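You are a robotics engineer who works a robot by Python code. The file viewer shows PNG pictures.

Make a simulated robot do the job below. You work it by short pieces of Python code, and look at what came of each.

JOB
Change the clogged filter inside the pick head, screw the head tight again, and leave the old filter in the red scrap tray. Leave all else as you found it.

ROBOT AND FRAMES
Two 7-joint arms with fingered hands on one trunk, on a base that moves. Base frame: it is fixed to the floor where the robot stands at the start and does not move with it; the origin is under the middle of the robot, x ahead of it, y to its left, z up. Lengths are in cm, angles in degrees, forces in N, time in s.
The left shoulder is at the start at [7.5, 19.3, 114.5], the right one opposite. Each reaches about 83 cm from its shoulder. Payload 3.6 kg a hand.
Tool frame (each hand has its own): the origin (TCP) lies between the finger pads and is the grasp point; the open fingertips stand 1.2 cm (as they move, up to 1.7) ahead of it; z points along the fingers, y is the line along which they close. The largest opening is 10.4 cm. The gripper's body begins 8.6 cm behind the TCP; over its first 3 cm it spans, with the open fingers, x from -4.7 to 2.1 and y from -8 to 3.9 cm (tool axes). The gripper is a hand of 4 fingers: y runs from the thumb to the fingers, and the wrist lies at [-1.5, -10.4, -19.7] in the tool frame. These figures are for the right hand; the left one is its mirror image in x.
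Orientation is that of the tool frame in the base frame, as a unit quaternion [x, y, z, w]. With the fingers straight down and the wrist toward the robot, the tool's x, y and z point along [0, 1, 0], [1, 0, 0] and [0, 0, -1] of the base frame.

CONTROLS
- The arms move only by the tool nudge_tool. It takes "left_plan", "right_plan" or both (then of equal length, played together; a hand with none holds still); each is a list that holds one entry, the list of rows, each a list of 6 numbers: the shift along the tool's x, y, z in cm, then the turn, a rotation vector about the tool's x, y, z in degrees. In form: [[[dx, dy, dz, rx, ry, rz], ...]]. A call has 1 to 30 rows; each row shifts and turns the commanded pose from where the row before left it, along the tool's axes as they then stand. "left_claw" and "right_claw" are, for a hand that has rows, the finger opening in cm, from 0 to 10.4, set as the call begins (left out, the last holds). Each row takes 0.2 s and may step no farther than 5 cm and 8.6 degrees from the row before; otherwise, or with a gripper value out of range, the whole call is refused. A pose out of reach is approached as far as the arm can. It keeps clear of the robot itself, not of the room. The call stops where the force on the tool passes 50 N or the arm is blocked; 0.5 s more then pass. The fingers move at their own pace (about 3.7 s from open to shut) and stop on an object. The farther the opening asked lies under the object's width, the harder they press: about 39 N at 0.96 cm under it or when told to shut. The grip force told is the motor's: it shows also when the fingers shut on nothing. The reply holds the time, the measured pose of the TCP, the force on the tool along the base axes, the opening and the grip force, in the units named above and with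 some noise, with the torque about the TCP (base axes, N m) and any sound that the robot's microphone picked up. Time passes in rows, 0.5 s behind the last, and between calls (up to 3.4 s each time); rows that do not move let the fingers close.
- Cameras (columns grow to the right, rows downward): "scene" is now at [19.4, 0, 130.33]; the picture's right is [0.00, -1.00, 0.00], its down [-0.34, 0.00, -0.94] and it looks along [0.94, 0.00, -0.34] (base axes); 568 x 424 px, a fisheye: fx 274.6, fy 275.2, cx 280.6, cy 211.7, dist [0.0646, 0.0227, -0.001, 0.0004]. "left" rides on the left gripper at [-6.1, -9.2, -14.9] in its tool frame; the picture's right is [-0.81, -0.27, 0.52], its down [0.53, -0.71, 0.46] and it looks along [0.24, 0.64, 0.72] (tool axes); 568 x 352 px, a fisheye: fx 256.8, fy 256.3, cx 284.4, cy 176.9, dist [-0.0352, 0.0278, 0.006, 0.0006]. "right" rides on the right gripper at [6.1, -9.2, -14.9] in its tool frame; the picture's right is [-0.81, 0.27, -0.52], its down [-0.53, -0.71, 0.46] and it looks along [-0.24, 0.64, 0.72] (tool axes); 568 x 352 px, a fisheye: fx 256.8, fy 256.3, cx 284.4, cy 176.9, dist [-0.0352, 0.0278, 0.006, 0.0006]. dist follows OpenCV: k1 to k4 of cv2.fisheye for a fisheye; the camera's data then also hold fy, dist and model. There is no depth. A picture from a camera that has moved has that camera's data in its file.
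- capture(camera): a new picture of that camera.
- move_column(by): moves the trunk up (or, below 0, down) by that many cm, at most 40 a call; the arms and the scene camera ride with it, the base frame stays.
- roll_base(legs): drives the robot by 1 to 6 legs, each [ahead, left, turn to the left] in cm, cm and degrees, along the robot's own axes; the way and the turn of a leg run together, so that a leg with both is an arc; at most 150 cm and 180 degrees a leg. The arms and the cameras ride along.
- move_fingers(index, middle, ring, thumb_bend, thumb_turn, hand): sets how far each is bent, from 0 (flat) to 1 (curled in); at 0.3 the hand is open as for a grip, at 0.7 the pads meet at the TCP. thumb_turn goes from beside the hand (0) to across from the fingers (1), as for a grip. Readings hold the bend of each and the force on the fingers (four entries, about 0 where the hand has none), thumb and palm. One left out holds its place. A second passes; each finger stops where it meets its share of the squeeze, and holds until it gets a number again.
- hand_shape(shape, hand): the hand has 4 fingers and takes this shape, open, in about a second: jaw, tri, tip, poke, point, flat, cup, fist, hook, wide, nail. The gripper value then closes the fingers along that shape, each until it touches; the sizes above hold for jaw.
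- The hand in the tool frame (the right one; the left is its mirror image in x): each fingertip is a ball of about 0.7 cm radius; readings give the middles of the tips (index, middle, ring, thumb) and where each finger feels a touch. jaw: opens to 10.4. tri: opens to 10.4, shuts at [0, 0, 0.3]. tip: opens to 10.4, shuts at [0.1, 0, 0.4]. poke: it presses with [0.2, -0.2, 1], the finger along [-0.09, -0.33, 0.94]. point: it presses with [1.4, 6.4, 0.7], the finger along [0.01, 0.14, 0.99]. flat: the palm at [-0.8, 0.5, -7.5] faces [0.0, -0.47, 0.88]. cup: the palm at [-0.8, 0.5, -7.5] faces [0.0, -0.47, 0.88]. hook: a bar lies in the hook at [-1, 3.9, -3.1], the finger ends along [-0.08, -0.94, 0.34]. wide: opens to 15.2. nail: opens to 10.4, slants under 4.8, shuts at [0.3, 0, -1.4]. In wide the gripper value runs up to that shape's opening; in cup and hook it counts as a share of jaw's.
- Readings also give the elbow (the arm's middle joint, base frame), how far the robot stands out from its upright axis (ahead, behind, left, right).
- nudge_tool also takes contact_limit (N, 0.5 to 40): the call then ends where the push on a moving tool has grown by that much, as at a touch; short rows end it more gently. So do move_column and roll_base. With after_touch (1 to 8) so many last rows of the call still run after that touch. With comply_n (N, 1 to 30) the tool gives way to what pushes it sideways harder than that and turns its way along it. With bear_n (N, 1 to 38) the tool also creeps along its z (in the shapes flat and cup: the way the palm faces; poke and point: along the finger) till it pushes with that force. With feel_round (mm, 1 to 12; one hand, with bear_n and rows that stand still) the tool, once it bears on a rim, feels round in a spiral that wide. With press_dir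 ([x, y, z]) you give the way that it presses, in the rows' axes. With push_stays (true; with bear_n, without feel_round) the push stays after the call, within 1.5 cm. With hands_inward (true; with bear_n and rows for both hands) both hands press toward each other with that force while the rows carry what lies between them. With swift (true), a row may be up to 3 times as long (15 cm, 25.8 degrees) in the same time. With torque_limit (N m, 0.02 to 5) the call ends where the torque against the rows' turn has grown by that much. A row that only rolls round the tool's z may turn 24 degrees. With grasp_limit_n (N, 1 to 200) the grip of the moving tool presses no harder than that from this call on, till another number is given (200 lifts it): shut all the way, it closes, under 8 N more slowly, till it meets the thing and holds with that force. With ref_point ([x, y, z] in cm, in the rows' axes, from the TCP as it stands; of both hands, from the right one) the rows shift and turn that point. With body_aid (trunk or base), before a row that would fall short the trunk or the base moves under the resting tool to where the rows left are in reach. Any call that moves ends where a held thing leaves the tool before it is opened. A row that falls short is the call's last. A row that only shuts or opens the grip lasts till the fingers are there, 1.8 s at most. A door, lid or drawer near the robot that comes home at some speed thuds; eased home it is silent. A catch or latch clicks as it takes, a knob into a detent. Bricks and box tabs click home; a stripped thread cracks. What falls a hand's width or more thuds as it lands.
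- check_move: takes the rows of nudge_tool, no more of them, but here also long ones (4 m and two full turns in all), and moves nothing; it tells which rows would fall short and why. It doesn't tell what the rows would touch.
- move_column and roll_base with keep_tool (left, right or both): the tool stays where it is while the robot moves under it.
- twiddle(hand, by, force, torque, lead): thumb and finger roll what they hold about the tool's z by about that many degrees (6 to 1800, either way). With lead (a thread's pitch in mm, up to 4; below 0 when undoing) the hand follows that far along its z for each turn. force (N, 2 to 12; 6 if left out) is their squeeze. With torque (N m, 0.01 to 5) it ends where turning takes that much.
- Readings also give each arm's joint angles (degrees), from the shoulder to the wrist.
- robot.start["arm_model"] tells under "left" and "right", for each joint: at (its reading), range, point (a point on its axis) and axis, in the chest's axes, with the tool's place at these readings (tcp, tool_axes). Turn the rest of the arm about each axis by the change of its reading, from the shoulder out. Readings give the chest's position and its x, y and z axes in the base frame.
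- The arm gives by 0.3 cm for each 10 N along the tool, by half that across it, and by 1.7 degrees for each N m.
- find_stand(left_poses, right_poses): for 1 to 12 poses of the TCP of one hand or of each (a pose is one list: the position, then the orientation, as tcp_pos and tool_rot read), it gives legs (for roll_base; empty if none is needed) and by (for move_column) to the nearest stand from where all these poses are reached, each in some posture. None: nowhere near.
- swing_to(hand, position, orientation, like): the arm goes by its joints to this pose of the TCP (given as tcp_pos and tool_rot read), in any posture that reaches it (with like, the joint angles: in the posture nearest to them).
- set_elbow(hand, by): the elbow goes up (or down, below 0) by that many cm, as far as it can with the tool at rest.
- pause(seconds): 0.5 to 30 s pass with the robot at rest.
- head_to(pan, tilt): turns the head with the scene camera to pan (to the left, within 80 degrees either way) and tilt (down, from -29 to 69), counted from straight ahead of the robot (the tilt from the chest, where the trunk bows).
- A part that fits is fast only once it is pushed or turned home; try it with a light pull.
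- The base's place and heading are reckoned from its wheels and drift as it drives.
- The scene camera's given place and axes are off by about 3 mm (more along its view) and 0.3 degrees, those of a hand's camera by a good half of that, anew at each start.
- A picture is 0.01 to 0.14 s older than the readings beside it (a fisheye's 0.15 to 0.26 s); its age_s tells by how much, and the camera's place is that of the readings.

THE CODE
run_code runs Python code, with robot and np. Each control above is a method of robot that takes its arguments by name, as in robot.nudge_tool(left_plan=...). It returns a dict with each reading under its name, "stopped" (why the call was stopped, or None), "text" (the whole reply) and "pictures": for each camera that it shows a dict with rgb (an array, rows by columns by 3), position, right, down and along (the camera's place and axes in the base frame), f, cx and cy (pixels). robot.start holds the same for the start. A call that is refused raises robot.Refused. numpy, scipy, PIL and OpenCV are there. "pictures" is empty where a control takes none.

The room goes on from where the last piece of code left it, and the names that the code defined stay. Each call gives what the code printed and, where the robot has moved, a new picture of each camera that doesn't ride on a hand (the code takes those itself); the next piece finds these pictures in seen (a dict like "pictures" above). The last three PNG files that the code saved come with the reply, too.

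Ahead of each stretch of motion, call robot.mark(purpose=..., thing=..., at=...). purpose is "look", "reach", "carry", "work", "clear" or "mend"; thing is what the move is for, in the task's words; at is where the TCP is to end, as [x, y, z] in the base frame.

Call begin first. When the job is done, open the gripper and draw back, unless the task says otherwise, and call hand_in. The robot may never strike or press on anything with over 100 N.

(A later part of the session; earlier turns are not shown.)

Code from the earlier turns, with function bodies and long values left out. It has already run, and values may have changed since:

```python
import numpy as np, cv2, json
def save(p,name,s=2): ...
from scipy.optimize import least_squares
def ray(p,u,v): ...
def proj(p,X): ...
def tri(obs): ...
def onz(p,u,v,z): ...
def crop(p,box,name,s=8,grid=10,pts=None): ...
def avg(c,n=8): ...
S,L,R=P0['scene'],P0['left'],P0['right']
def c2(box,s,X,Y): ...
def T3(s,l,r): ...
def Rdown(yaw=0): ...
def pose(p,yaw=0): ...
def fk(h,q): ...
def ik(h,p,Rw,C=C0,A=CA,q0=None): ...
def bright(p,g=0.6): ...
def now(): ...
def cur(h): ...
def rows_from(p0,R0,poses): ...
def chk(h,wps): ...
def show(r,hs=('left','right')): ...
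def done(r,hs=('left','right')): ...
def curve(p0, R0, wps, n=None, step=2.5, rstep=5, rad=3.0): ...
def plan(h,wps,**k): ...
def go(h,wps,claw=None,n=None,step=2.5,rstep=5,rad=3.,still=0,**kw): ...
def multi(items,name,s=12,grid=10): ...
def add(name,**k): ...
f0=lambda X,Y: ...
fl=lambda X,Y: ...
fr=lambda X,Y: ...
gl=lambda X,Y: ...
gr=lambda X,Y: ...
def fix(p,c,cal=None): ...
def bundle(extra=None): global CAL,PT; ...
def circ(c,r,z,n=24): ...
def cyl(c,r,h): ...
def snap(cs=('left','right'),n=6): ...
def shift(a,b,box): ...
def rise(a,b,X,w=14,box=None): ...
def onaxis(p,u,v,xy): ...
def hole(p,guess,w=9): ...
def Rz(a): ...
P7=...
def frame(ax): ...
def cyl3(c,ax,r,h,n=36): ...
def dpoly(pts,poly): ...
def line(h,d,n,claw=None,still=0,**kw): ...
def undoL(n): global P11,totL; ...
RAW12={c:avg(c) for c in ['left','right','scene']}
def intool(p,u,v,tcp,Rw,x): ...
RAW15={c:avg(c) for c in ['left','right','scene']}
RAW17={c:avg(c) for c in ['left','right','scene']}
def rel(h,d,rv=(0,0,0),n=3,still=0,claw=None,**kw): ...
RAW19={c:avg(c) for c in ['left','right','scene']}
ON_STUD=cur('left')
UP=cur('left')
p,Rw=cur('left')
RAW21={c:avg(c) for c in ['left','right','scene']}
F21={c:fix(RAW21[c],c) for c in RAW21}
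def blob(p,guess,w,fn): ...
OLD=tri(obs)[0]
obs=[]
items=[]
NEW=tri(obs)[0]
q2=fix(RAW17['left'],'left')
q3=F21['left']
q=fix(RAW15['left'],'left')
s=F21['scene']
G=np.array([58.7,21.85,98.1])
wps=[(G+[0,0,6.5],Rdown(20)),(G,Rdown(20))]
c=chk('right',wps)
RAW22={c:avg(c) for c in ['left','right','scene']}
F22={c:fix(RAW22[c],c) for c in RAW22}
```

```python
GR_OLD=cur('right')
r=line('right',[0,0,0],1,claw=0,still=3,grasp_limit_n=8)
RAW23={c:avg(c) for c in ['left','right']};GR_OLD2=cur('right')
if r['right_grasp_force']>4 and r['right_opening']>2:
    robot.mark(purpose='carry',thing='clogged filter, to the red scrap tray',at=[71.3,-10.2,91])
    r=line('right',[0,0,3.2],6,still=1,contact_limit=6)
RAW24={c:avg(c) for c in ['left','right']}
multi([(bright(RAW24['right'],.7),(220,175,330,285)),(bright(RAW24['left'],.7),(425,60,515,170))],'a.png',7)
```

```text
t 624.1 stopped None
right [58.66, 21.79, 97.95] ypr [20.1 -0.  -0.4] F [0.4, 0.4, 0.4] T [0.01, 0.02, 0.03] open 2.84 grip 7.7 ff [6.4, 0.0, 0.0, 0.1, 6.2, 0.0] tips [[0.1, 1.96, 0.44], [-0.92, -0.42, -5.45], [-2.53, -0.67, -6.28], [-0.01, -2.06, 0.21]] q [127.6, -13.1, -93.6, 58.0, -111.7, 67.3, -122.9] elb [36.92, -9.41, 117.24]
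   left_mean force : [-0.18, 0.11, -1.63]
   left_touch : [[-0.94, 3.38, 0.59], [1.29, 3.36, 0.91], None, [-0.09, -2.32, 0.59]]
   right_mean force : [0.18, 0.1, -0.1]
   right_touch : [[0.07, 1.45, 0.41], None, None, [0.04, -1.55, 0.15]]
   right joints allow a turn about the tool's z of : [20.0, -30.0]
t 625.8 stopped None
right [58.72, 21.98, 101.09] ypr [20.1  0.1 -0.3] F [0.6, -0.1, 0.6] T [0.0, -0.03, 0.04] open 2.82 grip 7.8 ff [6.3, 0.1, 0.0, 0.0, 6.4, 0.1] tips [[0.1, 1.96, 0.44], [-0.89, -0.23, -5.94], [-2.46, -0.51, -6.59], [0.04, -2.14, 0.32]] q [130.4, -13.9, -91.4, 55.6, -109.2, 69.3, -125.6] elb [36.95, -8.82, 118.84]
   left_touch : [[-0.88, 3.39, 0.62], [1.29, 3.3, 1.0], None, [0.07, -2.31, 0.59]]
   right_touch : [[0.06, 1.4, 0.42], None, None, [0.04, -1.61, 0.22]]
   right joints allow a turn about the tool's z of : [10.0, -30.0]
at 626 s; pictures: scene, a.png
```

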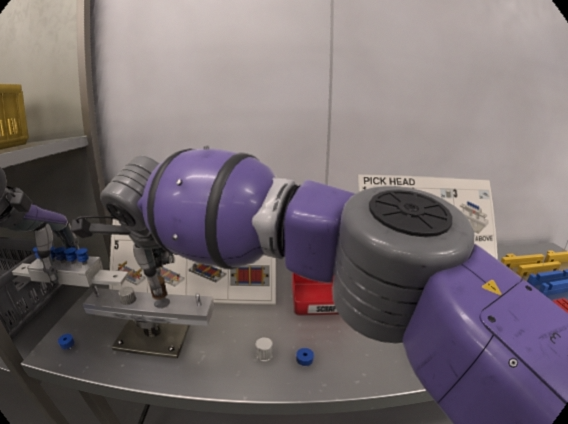

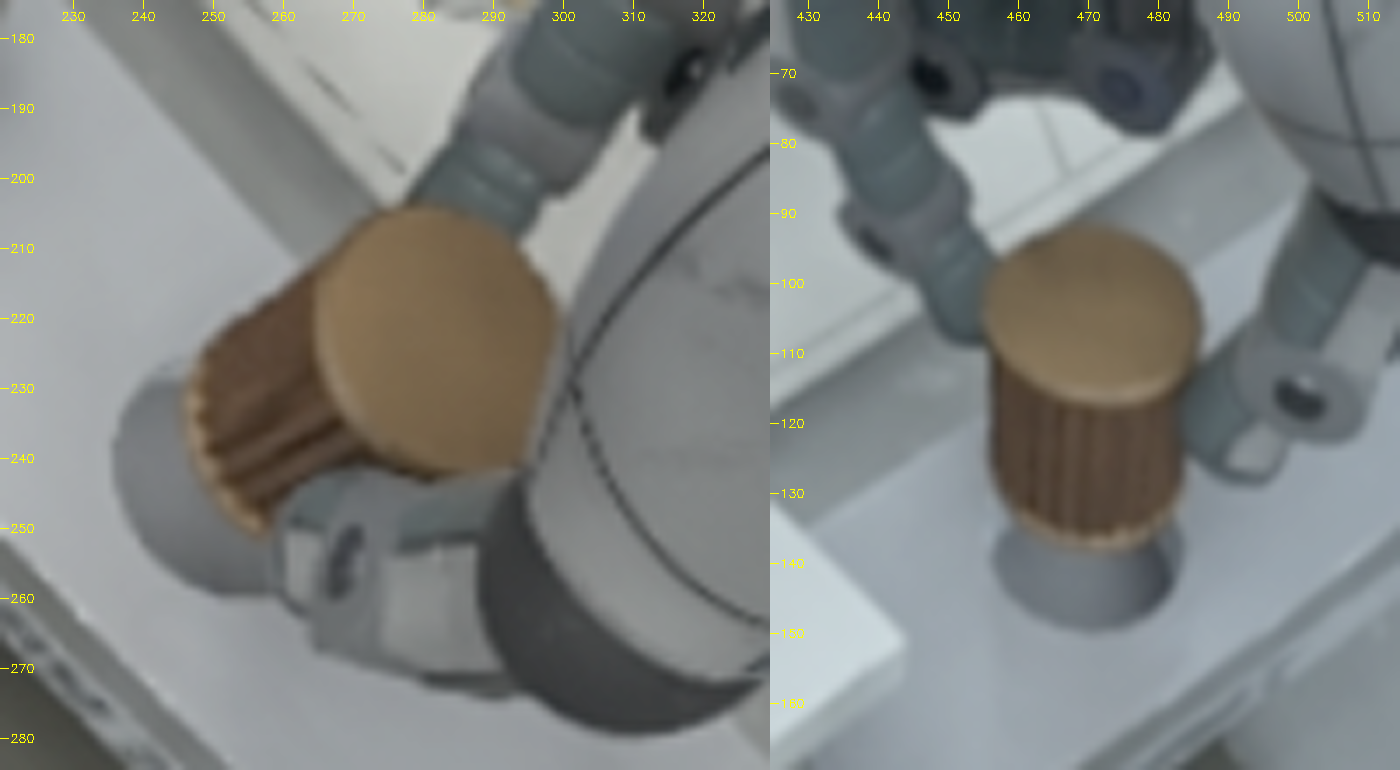

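```python
wps=[([58.7,20,104.8],Rdown(20)),([62,0,105],Rdown(12)),([71.2,-10.3,101],Rdown(5)),([71.2,-10.3,92],Rdown(5))]
c=chk('right',wps)
if 'every row' in c['text']:
    r=go('right',wps,rad=6,step=3)
    r=line('right',[0,0,-2.0],10,contact_limit=3)
RAW25={c:avg(c) for c in ['left','right','scene']}
save(RAW25['right'],'right.png');multi([(bright(RAW25['left'],.7),(425,70,545,180))],'a.png',7)
```

```text
every row is in reach
right fingertips at the last pose, as now bent (base frame): [[72.9, -10.2, 91.6], [70.9, -11.4, 97.9], [70.8, -13.0, 98.6], [69.0, -10.6, 91.7]]
t 630.6 stopped None
right [71.06, -10.36, 92.11] ypr [ 4.9 -0.2  0.2] F [0.5, 0.2, 0.1] T [0.01, -0.02, 0.02] open 2.77 grip 8.1 ff [6.3, 0.1, 0.0, 0.0, 6.3, 0.1] tips [[0.1, 1.96, 0.44], [-0.89, -0.23, -5.94], [-2.46, -0.51, -6.59], [0.12, -2.14, 0.2]] q [119.7, 24.5, -93.7, 65.6, -113.7, 57.3, -135.7] elb [37.05, -29.53, 113.15]
   left_touch : [[-0.78, 3.4, 0.66], [1.32, 3.25, 0.91], None, [0.03, -2.29, 0.59]]
   right_touch : [[0.19, 1.42, 0.41], None, None, [0.07, -1.61, 0.26]]
   right joints allow a turn about the tool's z of : [70.0, -20.0]
t 632.6 stopped stopped in row 8 (right hand): the force on the tool changed by as much as was asked; the commanded pose now lies on the row's line, as far along as the tool got
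right [71.05, -10.55, 90.96] ypr [ 4.9 -0.2  0.2] F [-0.7, 0.4, 1.3] T [-0.04, 0.04, 0.0] open 2.77 grip 7.4 ff [6.7, 0.1, 0.0, 0.0, 6.7, 0.0] tips [[0.07, 1.84, 0.39], [-0.89, -0.23, -5.94], [-2.46, -0.51, -6.59], [-0.01, -2.07, 0.25]] q [118.8, 24.4, -94.0, 65.3, -114.4, 56.4, -135.3] elb [37.29, -29.33, 112.83]
   left_touch : [[-0.86, 3.45, 0.6], [1.23, 3.35, 0.91], None, [-0.06, -2.34, 0.56]]
   right_touch : [[0.14, 1.38, 0.27], None, None, [0.12, -1.63, 0.3]]
   right joints allow a turn about the tool's z of : [60.0, -20.0]
   stopped in row 8 (right hand) : the force on the tool changed by as much as was asked; the commanded pose now lies on the row's line, as far along as the tool got
at 633 s; pictures: scene, right.png, a.png
```

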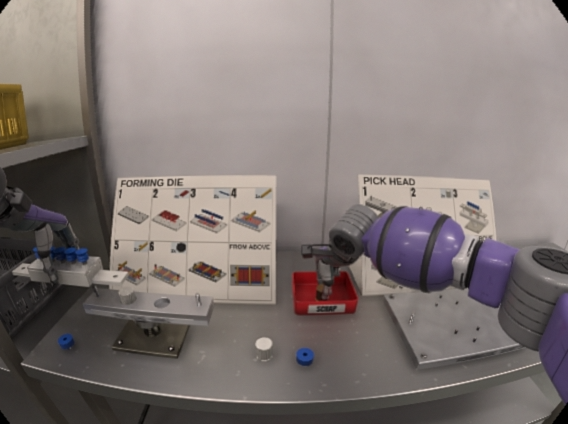

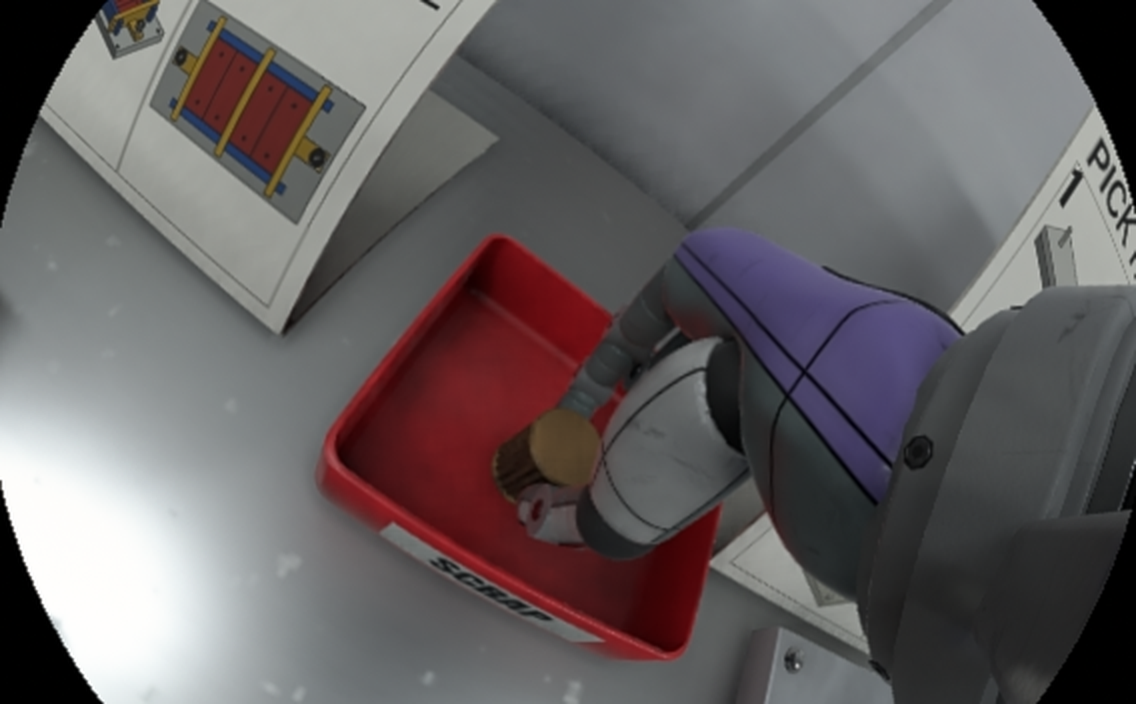

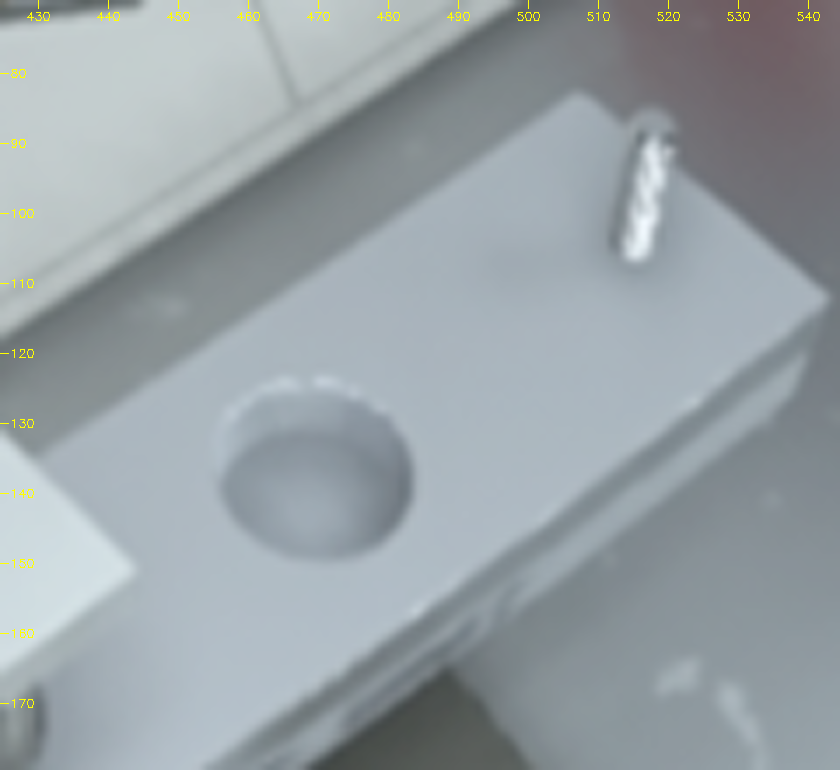

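```python
robot.mark(purpose='clear',thing='clogged filter',at=[71,-10.5,98])
r=line('right',[0,0,0],1,claw=4.9)
p,Rw=cur('right');GN=np.array([54.66,2.46,90.65])
wps=[(p+[0,0,8],Rdown(7)),(GN+[0,0,8],Rdown(20)),(GN,Rdown(20))]
c=chk('right',wps)
if 'every row' in c['text'] and r['right_opening']>4:
    robot.mark(purpose='reach',thing='new filter',at=list(GN))
    r=go('right',wps,rad=4,step=2.8,still=2)
RAW26={c:avg(c) for c in ['left','right','scene']}
multi([(bright(RAW22['right'],.7),(240,175,330,285)),(bright(RAW26['right'],.7),(240,175,330,285))],'a.png',7)
```

```text
t 634.1 stopped None
right [71.12, -10.49, 90.92] ypr [ 4.9 -0.2  0.2] F [0.1, 0.0, -0.5] T [-0.02, -0.01, 0.03] open 4.89 grip 0.1 ff [0.0, 0.0, 0.1, 0.0, 0.0, 0.0] tips [[0.05, 3.11, 0.43], [-0.92, -0.44, -4.79], [-2.56, -0.7, -5.7], [0.03, -3.2, 0.39]] q [118.7, 24.4, -94.0, 65.3, -114.4, 56.3, -135.3] elb [37.29, -29.33, 112.83]
   left_mean force : [-0.03, -0.11, -1.53]
   left_touch : [[-0.9, 3.35, 0.55], [1.28, 3.35, 0.87], None, [0.03, -2.3, 0.51]]
   right_mean force : [-0.05, -0.13, 0.81]
   right joints allow a turn about the tool's z of : [60.0, -20.0]
every row is in reach
right fingertips at the last pose, as now bent (base frame): [[57.5, 3.5, 90.5], [54.5, 1.5, 95.7], [54.8, -0.1, 96.5], [51.6, 1.4, 90.6]]
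t 637.9 stopped None
right [54.46, 2.58, 91.06] ypr [19.8  0.2 -0.1] F [-0.1, 0.4, -0.5] T [0.02, 0.0, -0.03] open 4.91 grip 0.0 ff [0.0, 0.0, 0.0, 0.0, 0.1, 0.0] tips [[0.0, 3.2, 0.4], [-0.91, -0.44, -4.65], [-2.44, -0.61, -5.49], [0.03, -3.2, 0.39]] q [121.1, 25.3, -96.6, 104.6, -124.9, 67.2, -111.7] elb [37.06, -30.03, 113.91]
   left_mean force : [0.0, 0.05, -1.8]
   left_touch : [[-0.88, 3.37, 0.59], [1.27, 3.33, 0.84], None, [-0.06, -2.29, 0.64]]
   right_mean force : [-0.27, 0.08, 0.13]
   right joints allow a turn about the tool's z of : [130.0, -40.0]
at 638 s; pictures: scene, a.png
```

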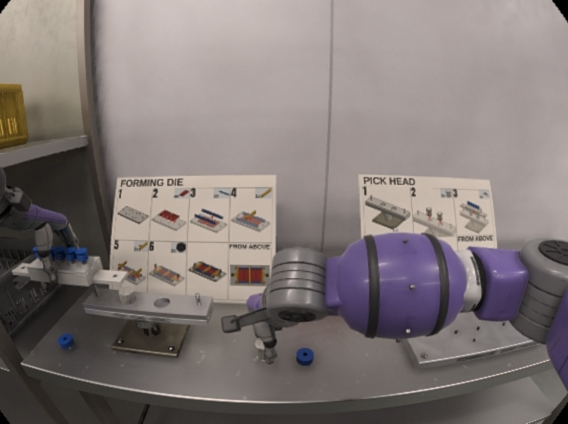

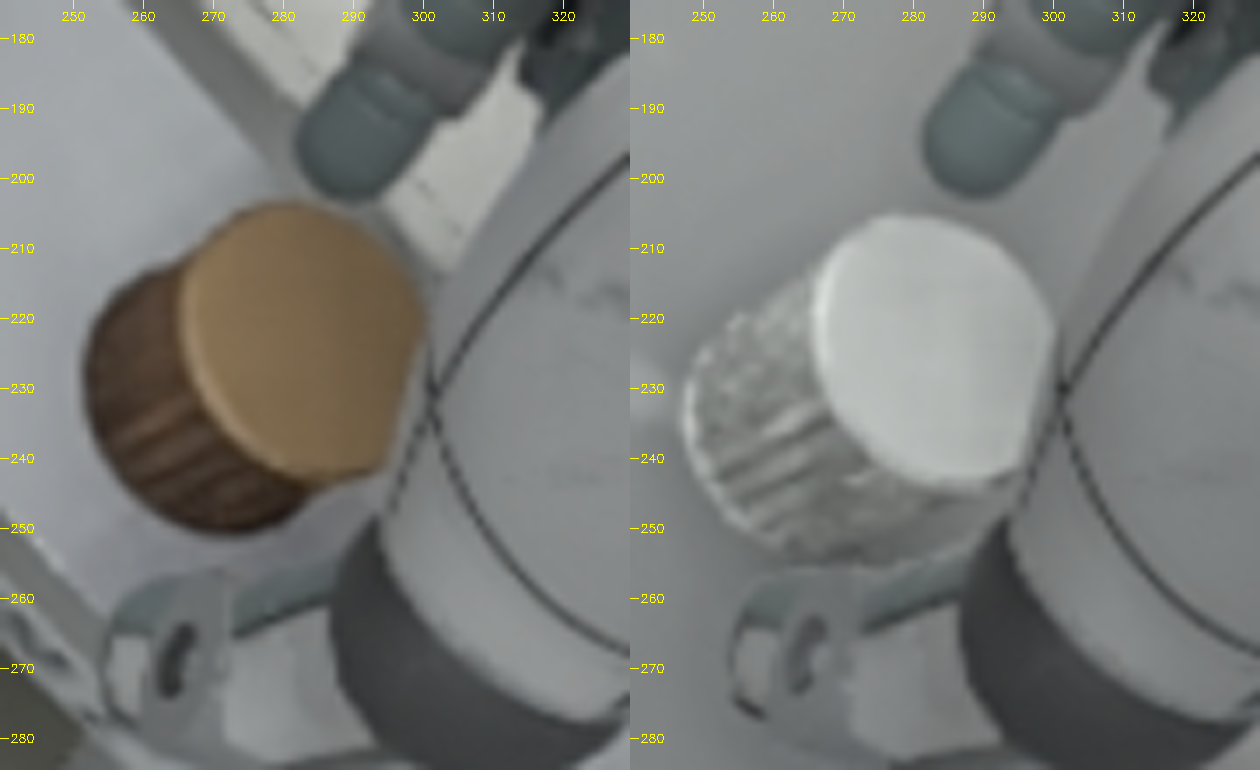

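```python
r=go('right',[(GN+[0,-0.03,0],Rdown(20))],n=2,claw=3.9)
r=line('right',[0,0,0],1,claw=0,still=3,grasp_limit_n=8)
RAW27={c:avg(c) for c in ['right']};GR_NEW=cur('right')
if r['right_grasp_force']>4 and r['right_opening']>2:
    p,Rw=cur('right')
    robot.mark(purpose='carry',thing='new filter, into the empty seat',at=[58.66,21.8,97.95])
    r=go('right',[(p+[0.5,0,14.5],Rw),([58.66,21.8,105],Rw),([58.66,21.8,100.0],Rw)],rad=4.5,step=2.8,still=2)
RAW28={c:avg(c) for c in ['left','right']}
multi([(bright(RAW24['right'],.7),(230,185,320,275)),(bright(RAW28['right'],.7),(230,185,320,275))],'a.png',7)
multi([(bright(RAW24['left'],.7),(435,80,505,160)),(bright(RAW28['left'],.9),(435,80,505,160))],'b.png',9)
```

```text
t 638.8 stopped None
right [54.71, 2.46, 90.7] ypr [20.2  0.1  0.3] F [-0.1, 0.2, 0.2] T [0.0, -0.02, 0.01] open 3.93 grip 0.0 ff [0.0, 0.1, 0.0, 0.0, 0.1, 0.1] tips [[0.03, 2.57, 0.38], [-0.91, -0.44, -4.65], [-2.55, -0.74, -5.61], [-0.02, -2.63, 0.18]] q [120.5, 25.6, -96.6, 104.0, -125.2, 65.9, -112.5] elb [37.0, -29.77, 113.75]
   left_touch : [[-0.85, 3.41, 0.69], [1.25, 3.29, 0.89], None, [0.04, -2.28, 0.59]]
   right joints allow a turn about the tool's z of : [130.0, -30.0]
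t 640.9 stopped None
right [54.71, 2.45, 90.7] ypr [20.2  0.1  0.3] F [-0.5, 0.2, -0.6] T [0.01, -0.01, -0.01] open 2.53 grip 7.7 ff [7.4, 0.0, 0.0, 0.0, 7.3, 0.0] tips [[0.0, 1.91, 0.38], [-0.82, -0.43, -5.71], [-2.51, -0.58, -6.41], [0.03, -2.11, 0.32]] q [120.5, 25.6, -96.6, 104.1, -125.2, 65.9, -112.5] elb [37.0, -29.77, 113.75]
   left_mean force : [0.0, 0.16, -1.56]
   left_touch : [[-0.88, 3.42, 0.63], [1.34, 3.28, 0.89], None, [0.04, -2.3, 0.6]]
   right_mean force : [-0.16, 0.15, -0.03]
   right_touch : [[-0.05, 1.49, 0.4], None, None, [0.0, -1.5, 0.29]]
   right joints allow a turn about the tool's z of : [130.0, -30.0]
t 645.2 stopped None
right [58.62, 21.92, 99.7] ypr [20.2 -0.1  0.3] F [-1.4, 0.3, 0.1] T [-0.01, 0.04, 0.01] open 2.55 grip 7.9 ff [7.4, 0.0, 0.0, 0.1, 7.4, 0.0] tips [[0.0, 1.91, 0.38], [-0.82, -0.29, -5.85], [-2.47, -0.55, -6.65], [0.03, -2.11, 0.32]] q [128.3, -12.8, -90.9, 57.4, -111.3, 68.8, -124.8] elb [37.15, -9.34, 118.2]
   left_mean force : [-0.43, 0.28, -1.77]
   left_touch : [[-0.87, 3.45, 0.61], [1.31, 3.24, 0.88], None, [0.02, -2.28, 0.53]]
   right_mean force : [0.41, 0.28, -0.19]
   right_touch : [[-0.03, 1.56, 0.44], None, None, [-0.01, -1.48, 0.38]]
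   right joints allow a turn about the tool's z of : [20.0, -30.0]
at 645 s; pictures: scene, a.png, b.png
```

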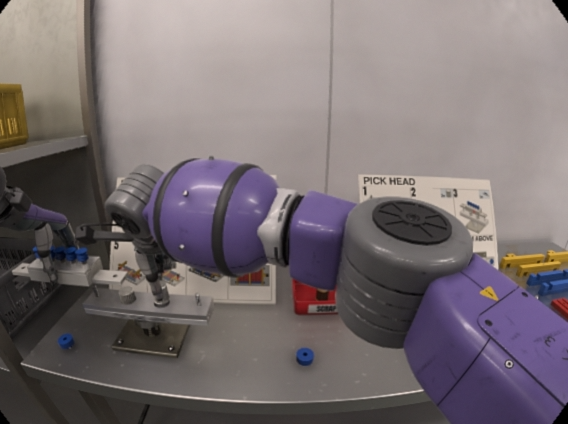

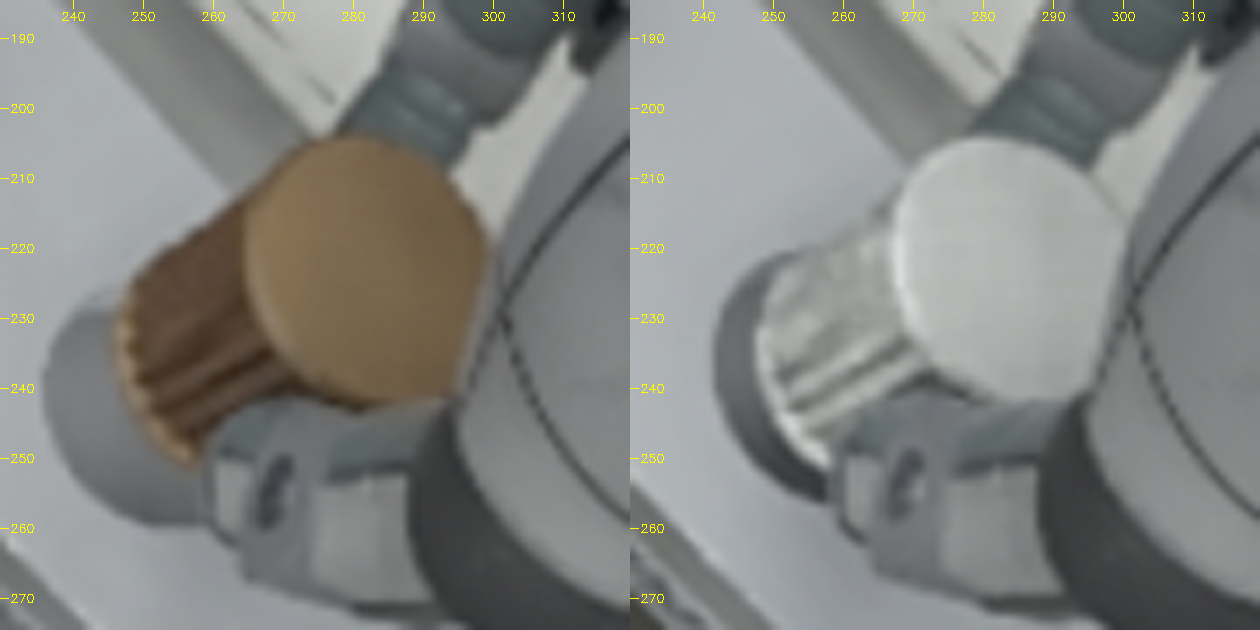

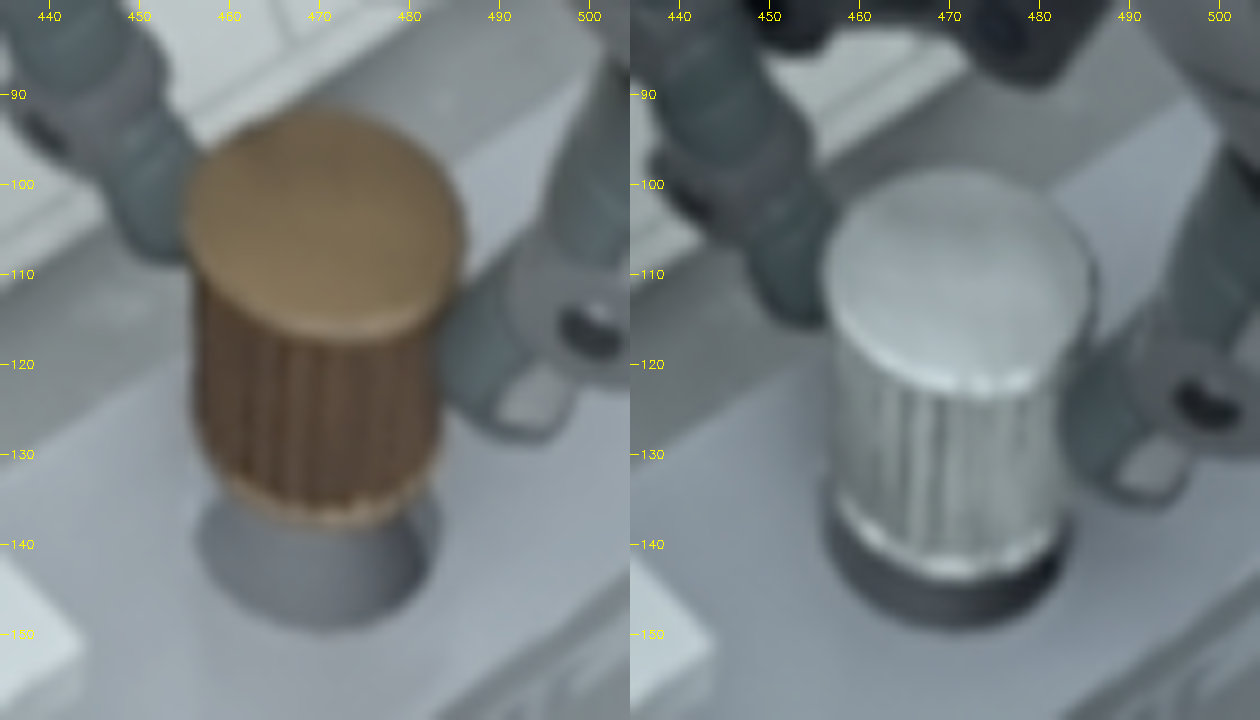

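```python
F28={c:fix(RAW28[c],c) for c in RAW28}
def fitcirc(views,c0,r0,fixr=False):
    def f(x):
        r=r0 if fixr else x[3]
        return np.concatenate([dpoly(pts,proj(p,circ(x,r,x[2],72))) for p,pts in views]+[[(x[3]-r0)*2]])
    s=least_squares(f,np.r_[c0,r0],diff_step=1e-4);return s.x.round(2),round(float(np.sqrt(np.mean(s.fun**2))),2)
a=lambda L:np.array([c2((230,185),7,X-630,Y) for X,Y in L]);b=lambda L:np.array([c2((435,80),9,X-630,Y) for X,Y in L])
print('bottom',fitcirc([(F28['right'],a([(763,290),(756,330),(758,370),(770,410),(795,447),(822,468)])),(F28['left'],b([(838,505),(862,540),(900,566),(955,579),(1000,574),(1040,552),(1060,520)]))],[58.7,21.9,97.3],1.48))
print('pocket',fitcirc([(F28['right'],a([(785,250),(750,268),(725,300),(713,350),(720,400),(745,450),(785,487),(820,502)])),(F28['left'],b([(821,520),(832,565),(865,603),(910,625),(955,631),(1010,620),(1055,585),(1073,535)]))],[58.7,21.9,96.3],1.58))
print('top',fitcirc([(F28['right'],a([(985,136),(930,155),(900,200),(893,260),(905,320),(945,375),(1000,400),(1050,152),(1100,195)])),(F28['left'],b([(823,270),(850,205),(900,177),(950,170),(1020,185),(1070,230),(1090,290),(1060,365),(975,396),(900,380),(845,335)]))],[58.7,21.9,100.3],1.48))
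```

```text
bottom (array([58.61, 21.8 , 97.5 ,  1.47]), 0.19)
pocket (array([58.53, 21.89, 96.84,  1.57]), 0.19)
top (array([ 58.69,  21.78, 100.61,   1.47]), 0.38)
at 645 s; pictures: none, as the robot has not moved
```

```python
p,Rw=cur('right')
r=go('right',[(p+[-.07,.07,-.4],Rw),(p+[-.07,.07,-2.5],Rw)],n=12,rad=.2,contact_limit=4)
RAW29={c:avg(c) for c in ['left','right']}
multi([(bright(RAW23['right'],.7),(230,185,320,275)),(bright(RAW29['right'],.7),(230,185,320,275))],'a.png',7)
multi([(bright(RAW23['left'],.7),(435,80,505,160)),(bright(RAW29['left'],.9),(435,80,505,160))],'b.png',9)
```

```text
t 647.9 stopped stopped in row 11 (right hand): the force on the tool changed by as much as was asked; the commanded pose now lies on the row's line, as far along as the tool got
right [58.54, 21.83, 97.99] ypr [20.2 -0.1  0.3] F [-0.3, -0.8, 1.5] T [0.01, -0.03, -0.03] open 2.55 grip 8.6 ff [7.9, 0.0, 0.1, 0.0, 8.0, 0.1] tips [[0.0, 1.91, 0.38], [-0.82, -0.29, -5.85], [-2.47, -0.55, -6.65], [0.03, -2.11, 0.32]] q [126.7, -12.6, -92.2, 58.3, -112.6, 67.5, -123.3] elb [37.19, -9.49, 117.41]
   left_touch : [[-0.89, 3.35, 0.65], [1.32, 3.29, 0.87], None, [-0.07, -2.35, 0.65]]
   right_touch : [[0.01, 1.48, 0.36], None, None, [-0.03, -1.43, 0.32]]
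   right joints allow a turn about the tool's z of : [20.0, -30.0]
   stopped in row 11 (right hand) : the force on the tool changed by as much as was asked; the commanded pose now lies on the row's line, as far along as the tool got
at 648 s; pictures: scene, a.png, b.png
```

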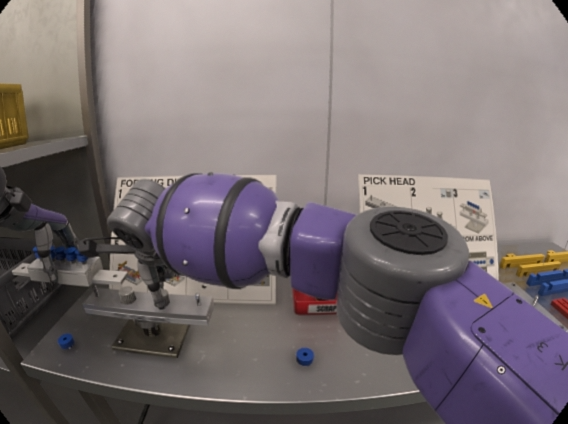

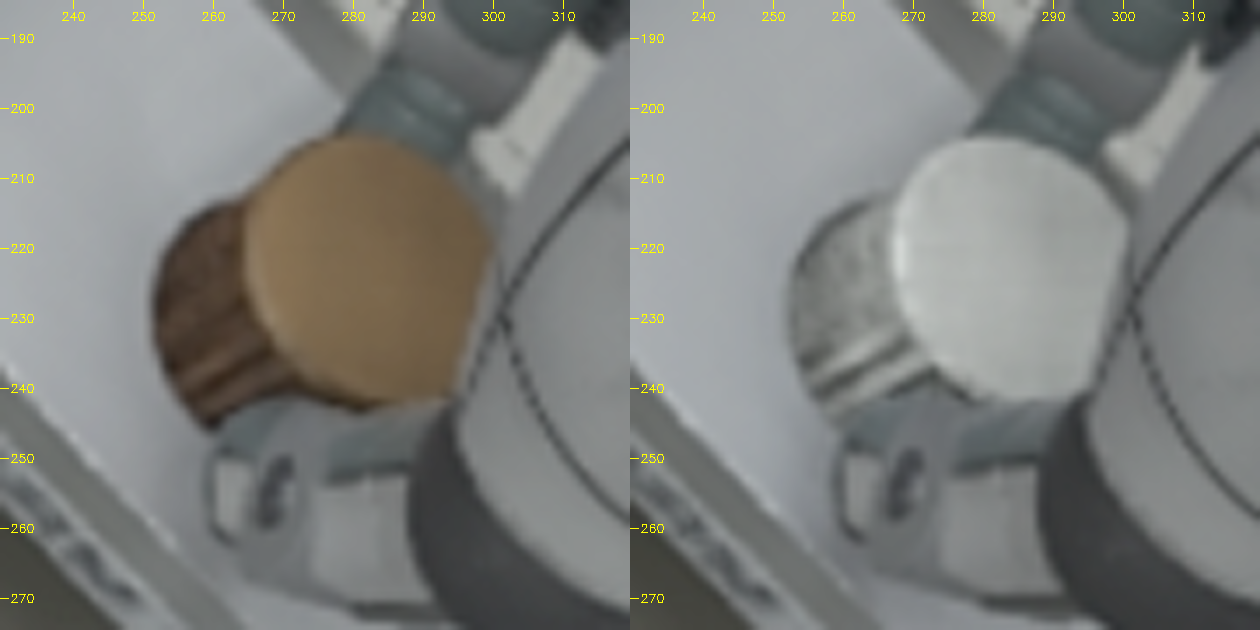

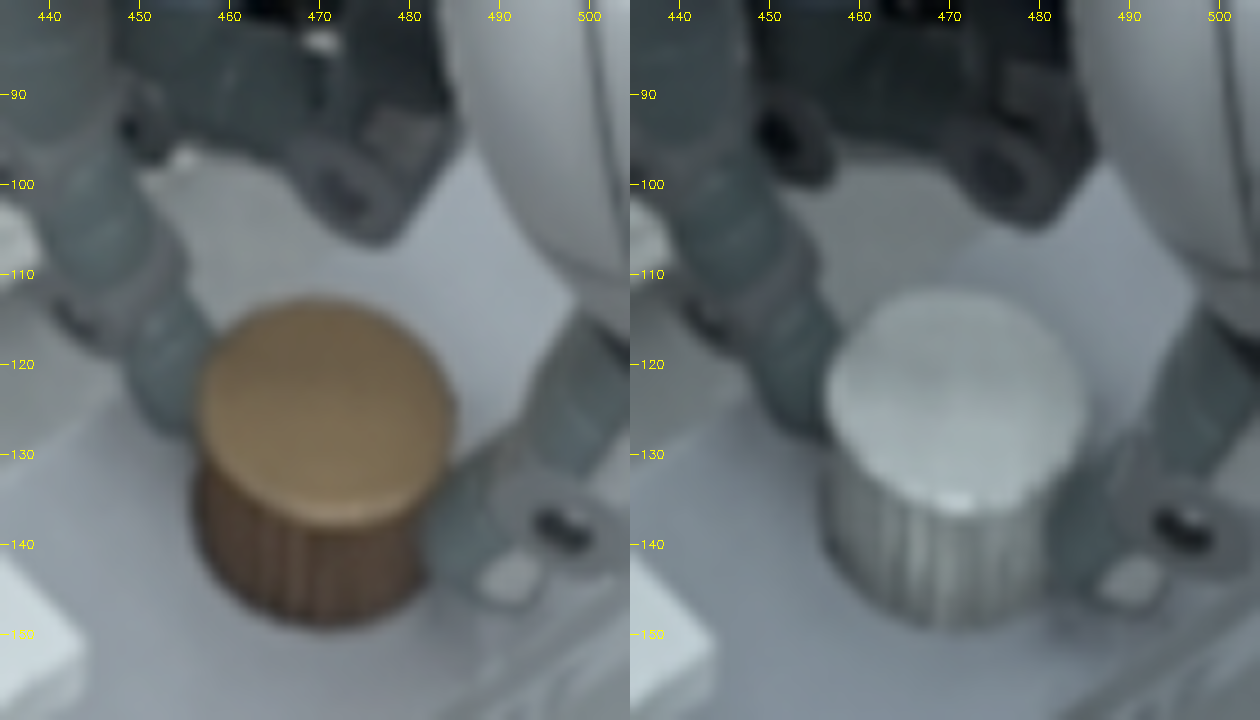

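```python
robot.mark(purpose='clear',thing='new filter',at=[55,2.5,104])
r=line('right',[0,0,0],1,claw=4.9)
p,Rw=cur('right')
if r['right_opening']>4:
    r=go('right',[(p+[0,0,5.5],Rdown(20)),([55,2.5,104],Rdown(30))],rad=3,step=2.6,still=2)
RAW30={c:avg(c) for c in ['left','right','scene']}
multi([(bright(RAW21['left'],.7),(435,80,505,160)),(bright(RAW30['left'],.9),(435,80,505,160))],'b.png',9)
multi([(bright(RAW21['scene'],.7),(110,275,180,325)),(bright(RAW30['scene'],.9),(110,275,180,325))],'a.png',9)
crop(bright(RAW30['right'],.8),(100,0,260,190),'c.png',6)
```

```text
t 649.5 stopped None
right [58.6, 21.66, 97.97] ypr [20.2  0.1  0.3] F [0.3, -0.1, -0.5] T [0.0, -0.02, 0.04] open 4.87 grip 0.2 ff [0.1, 0.0, 0.0, 0.0, 0.1, 0.0] tips [[0.01, 3.2, 0.37], [-0.89, -0.41, -4.75], [-2.51, -0.71, -5.53], [0.01, -3.24, 0.27]] q [126.7, -12.4, -92.3, 58.6, -112.7, 67.5, -123.3] elb [37.2, -9.5, 117.34]
   left_mean force : [0.05, 0.08, -1.34]
   left_touch : [[-0.91, 3.43, 0.59], [1.26, 3.32, 0.93], None, [-0.02, -2.25, 0.54]]
   right_mean force : [-0.06, 0.25, 0.41]
   right joints allow a turn about the tool's z of : [20.0, -30.0]
t 652.7 stopped None
right [55.02, 2.69, 103.93] ypr [30.  -0.1 -0.1] F [0.1, 0.3, -0.3] T [0.01, 0.01, -0.02] open 4.85 grip 0.2 ff [0.0, 0.0, 0.1, 0.1, 0.0, 0.0] tips [[0.01, 3.2, 0.37], [-0.89, -0.41, -4.75], [-2.51, -0.71, -5.53], [0.01, -3.24, 0.27]] q [131.2, 26.3, -86.1, 99.6, -105.4, 70.7, -132.7] elb [36.35, -30.28, 119.97]
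   left_mean force : [0.27, -0.04, -1.83]
   left_touch : [[-0.88, 3.43, 0.65], [1.31, 3.3, 0.91], None, [0.04, -2.25, 0.58]]
   right_mean force : [0.13, -0.19, 0.13]
   right joints allow a turn about the tool's z of : [130.0, -20.0]
at 653 s; pictures: scene, b.png, a.png, c.png
```

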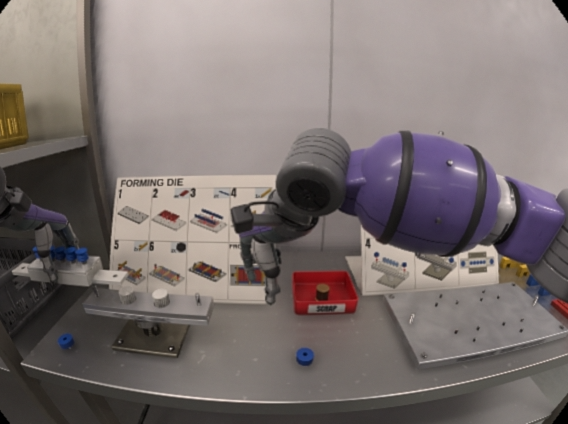

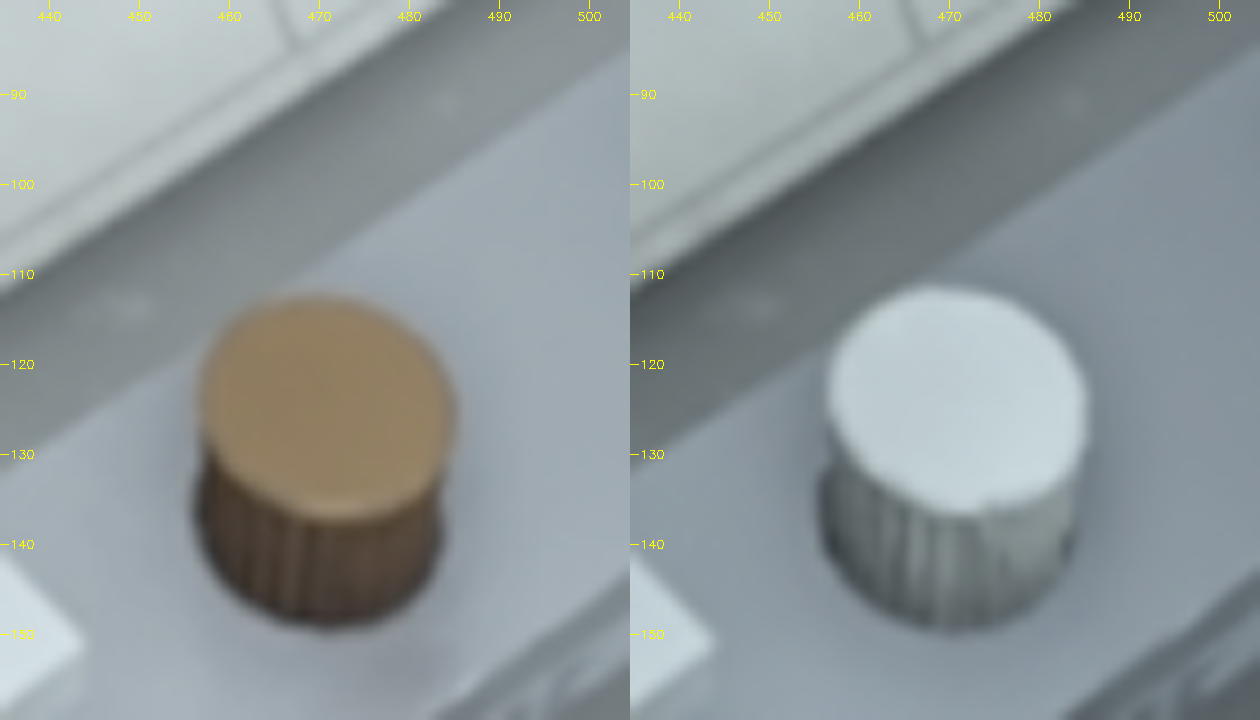

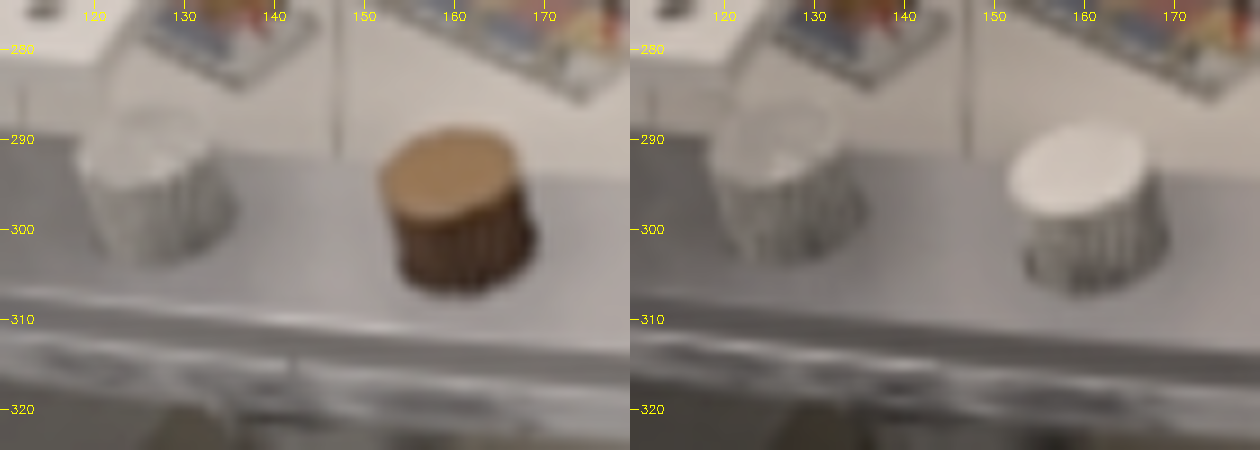

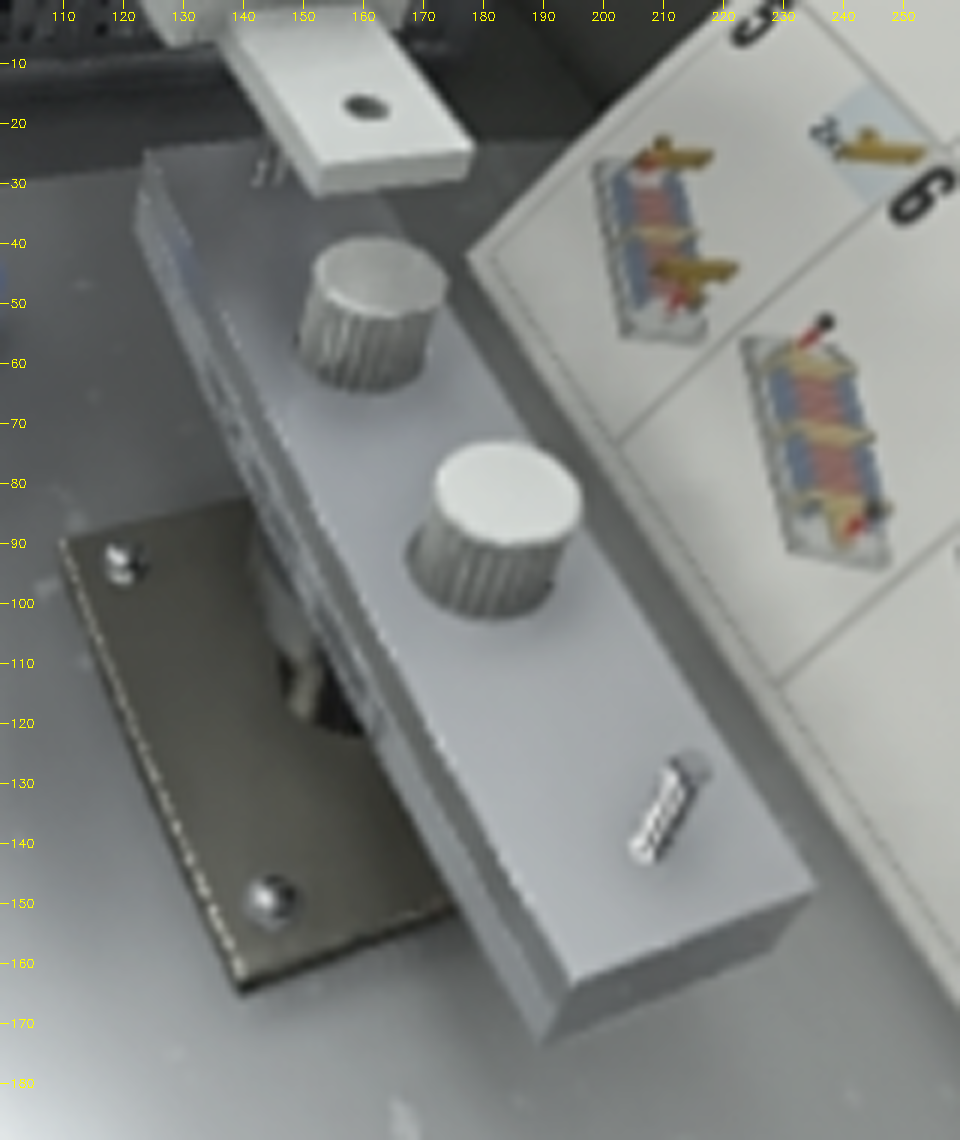

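```python
multi([(RAW19['left'],(355,118,460,228)),(RAW30['left'],(355,118,460,228))],'a.png',7)
multi([(RAW19['left'],(172,240,252,320)),(RAW30['left'],(172,240,252,320))],'b.png',9)
multi([(RAW19['left'],(262,135,362,220)),(RAW30['left'],(262,135,362,220))],'c.png',7)
print(ON_STUD[0],UP[0])
```

```text
[58.05 25.21 99.37] [ 58.07  25.34 104.82]
at 653 s; pictures: a.png, b.png, c.png
```

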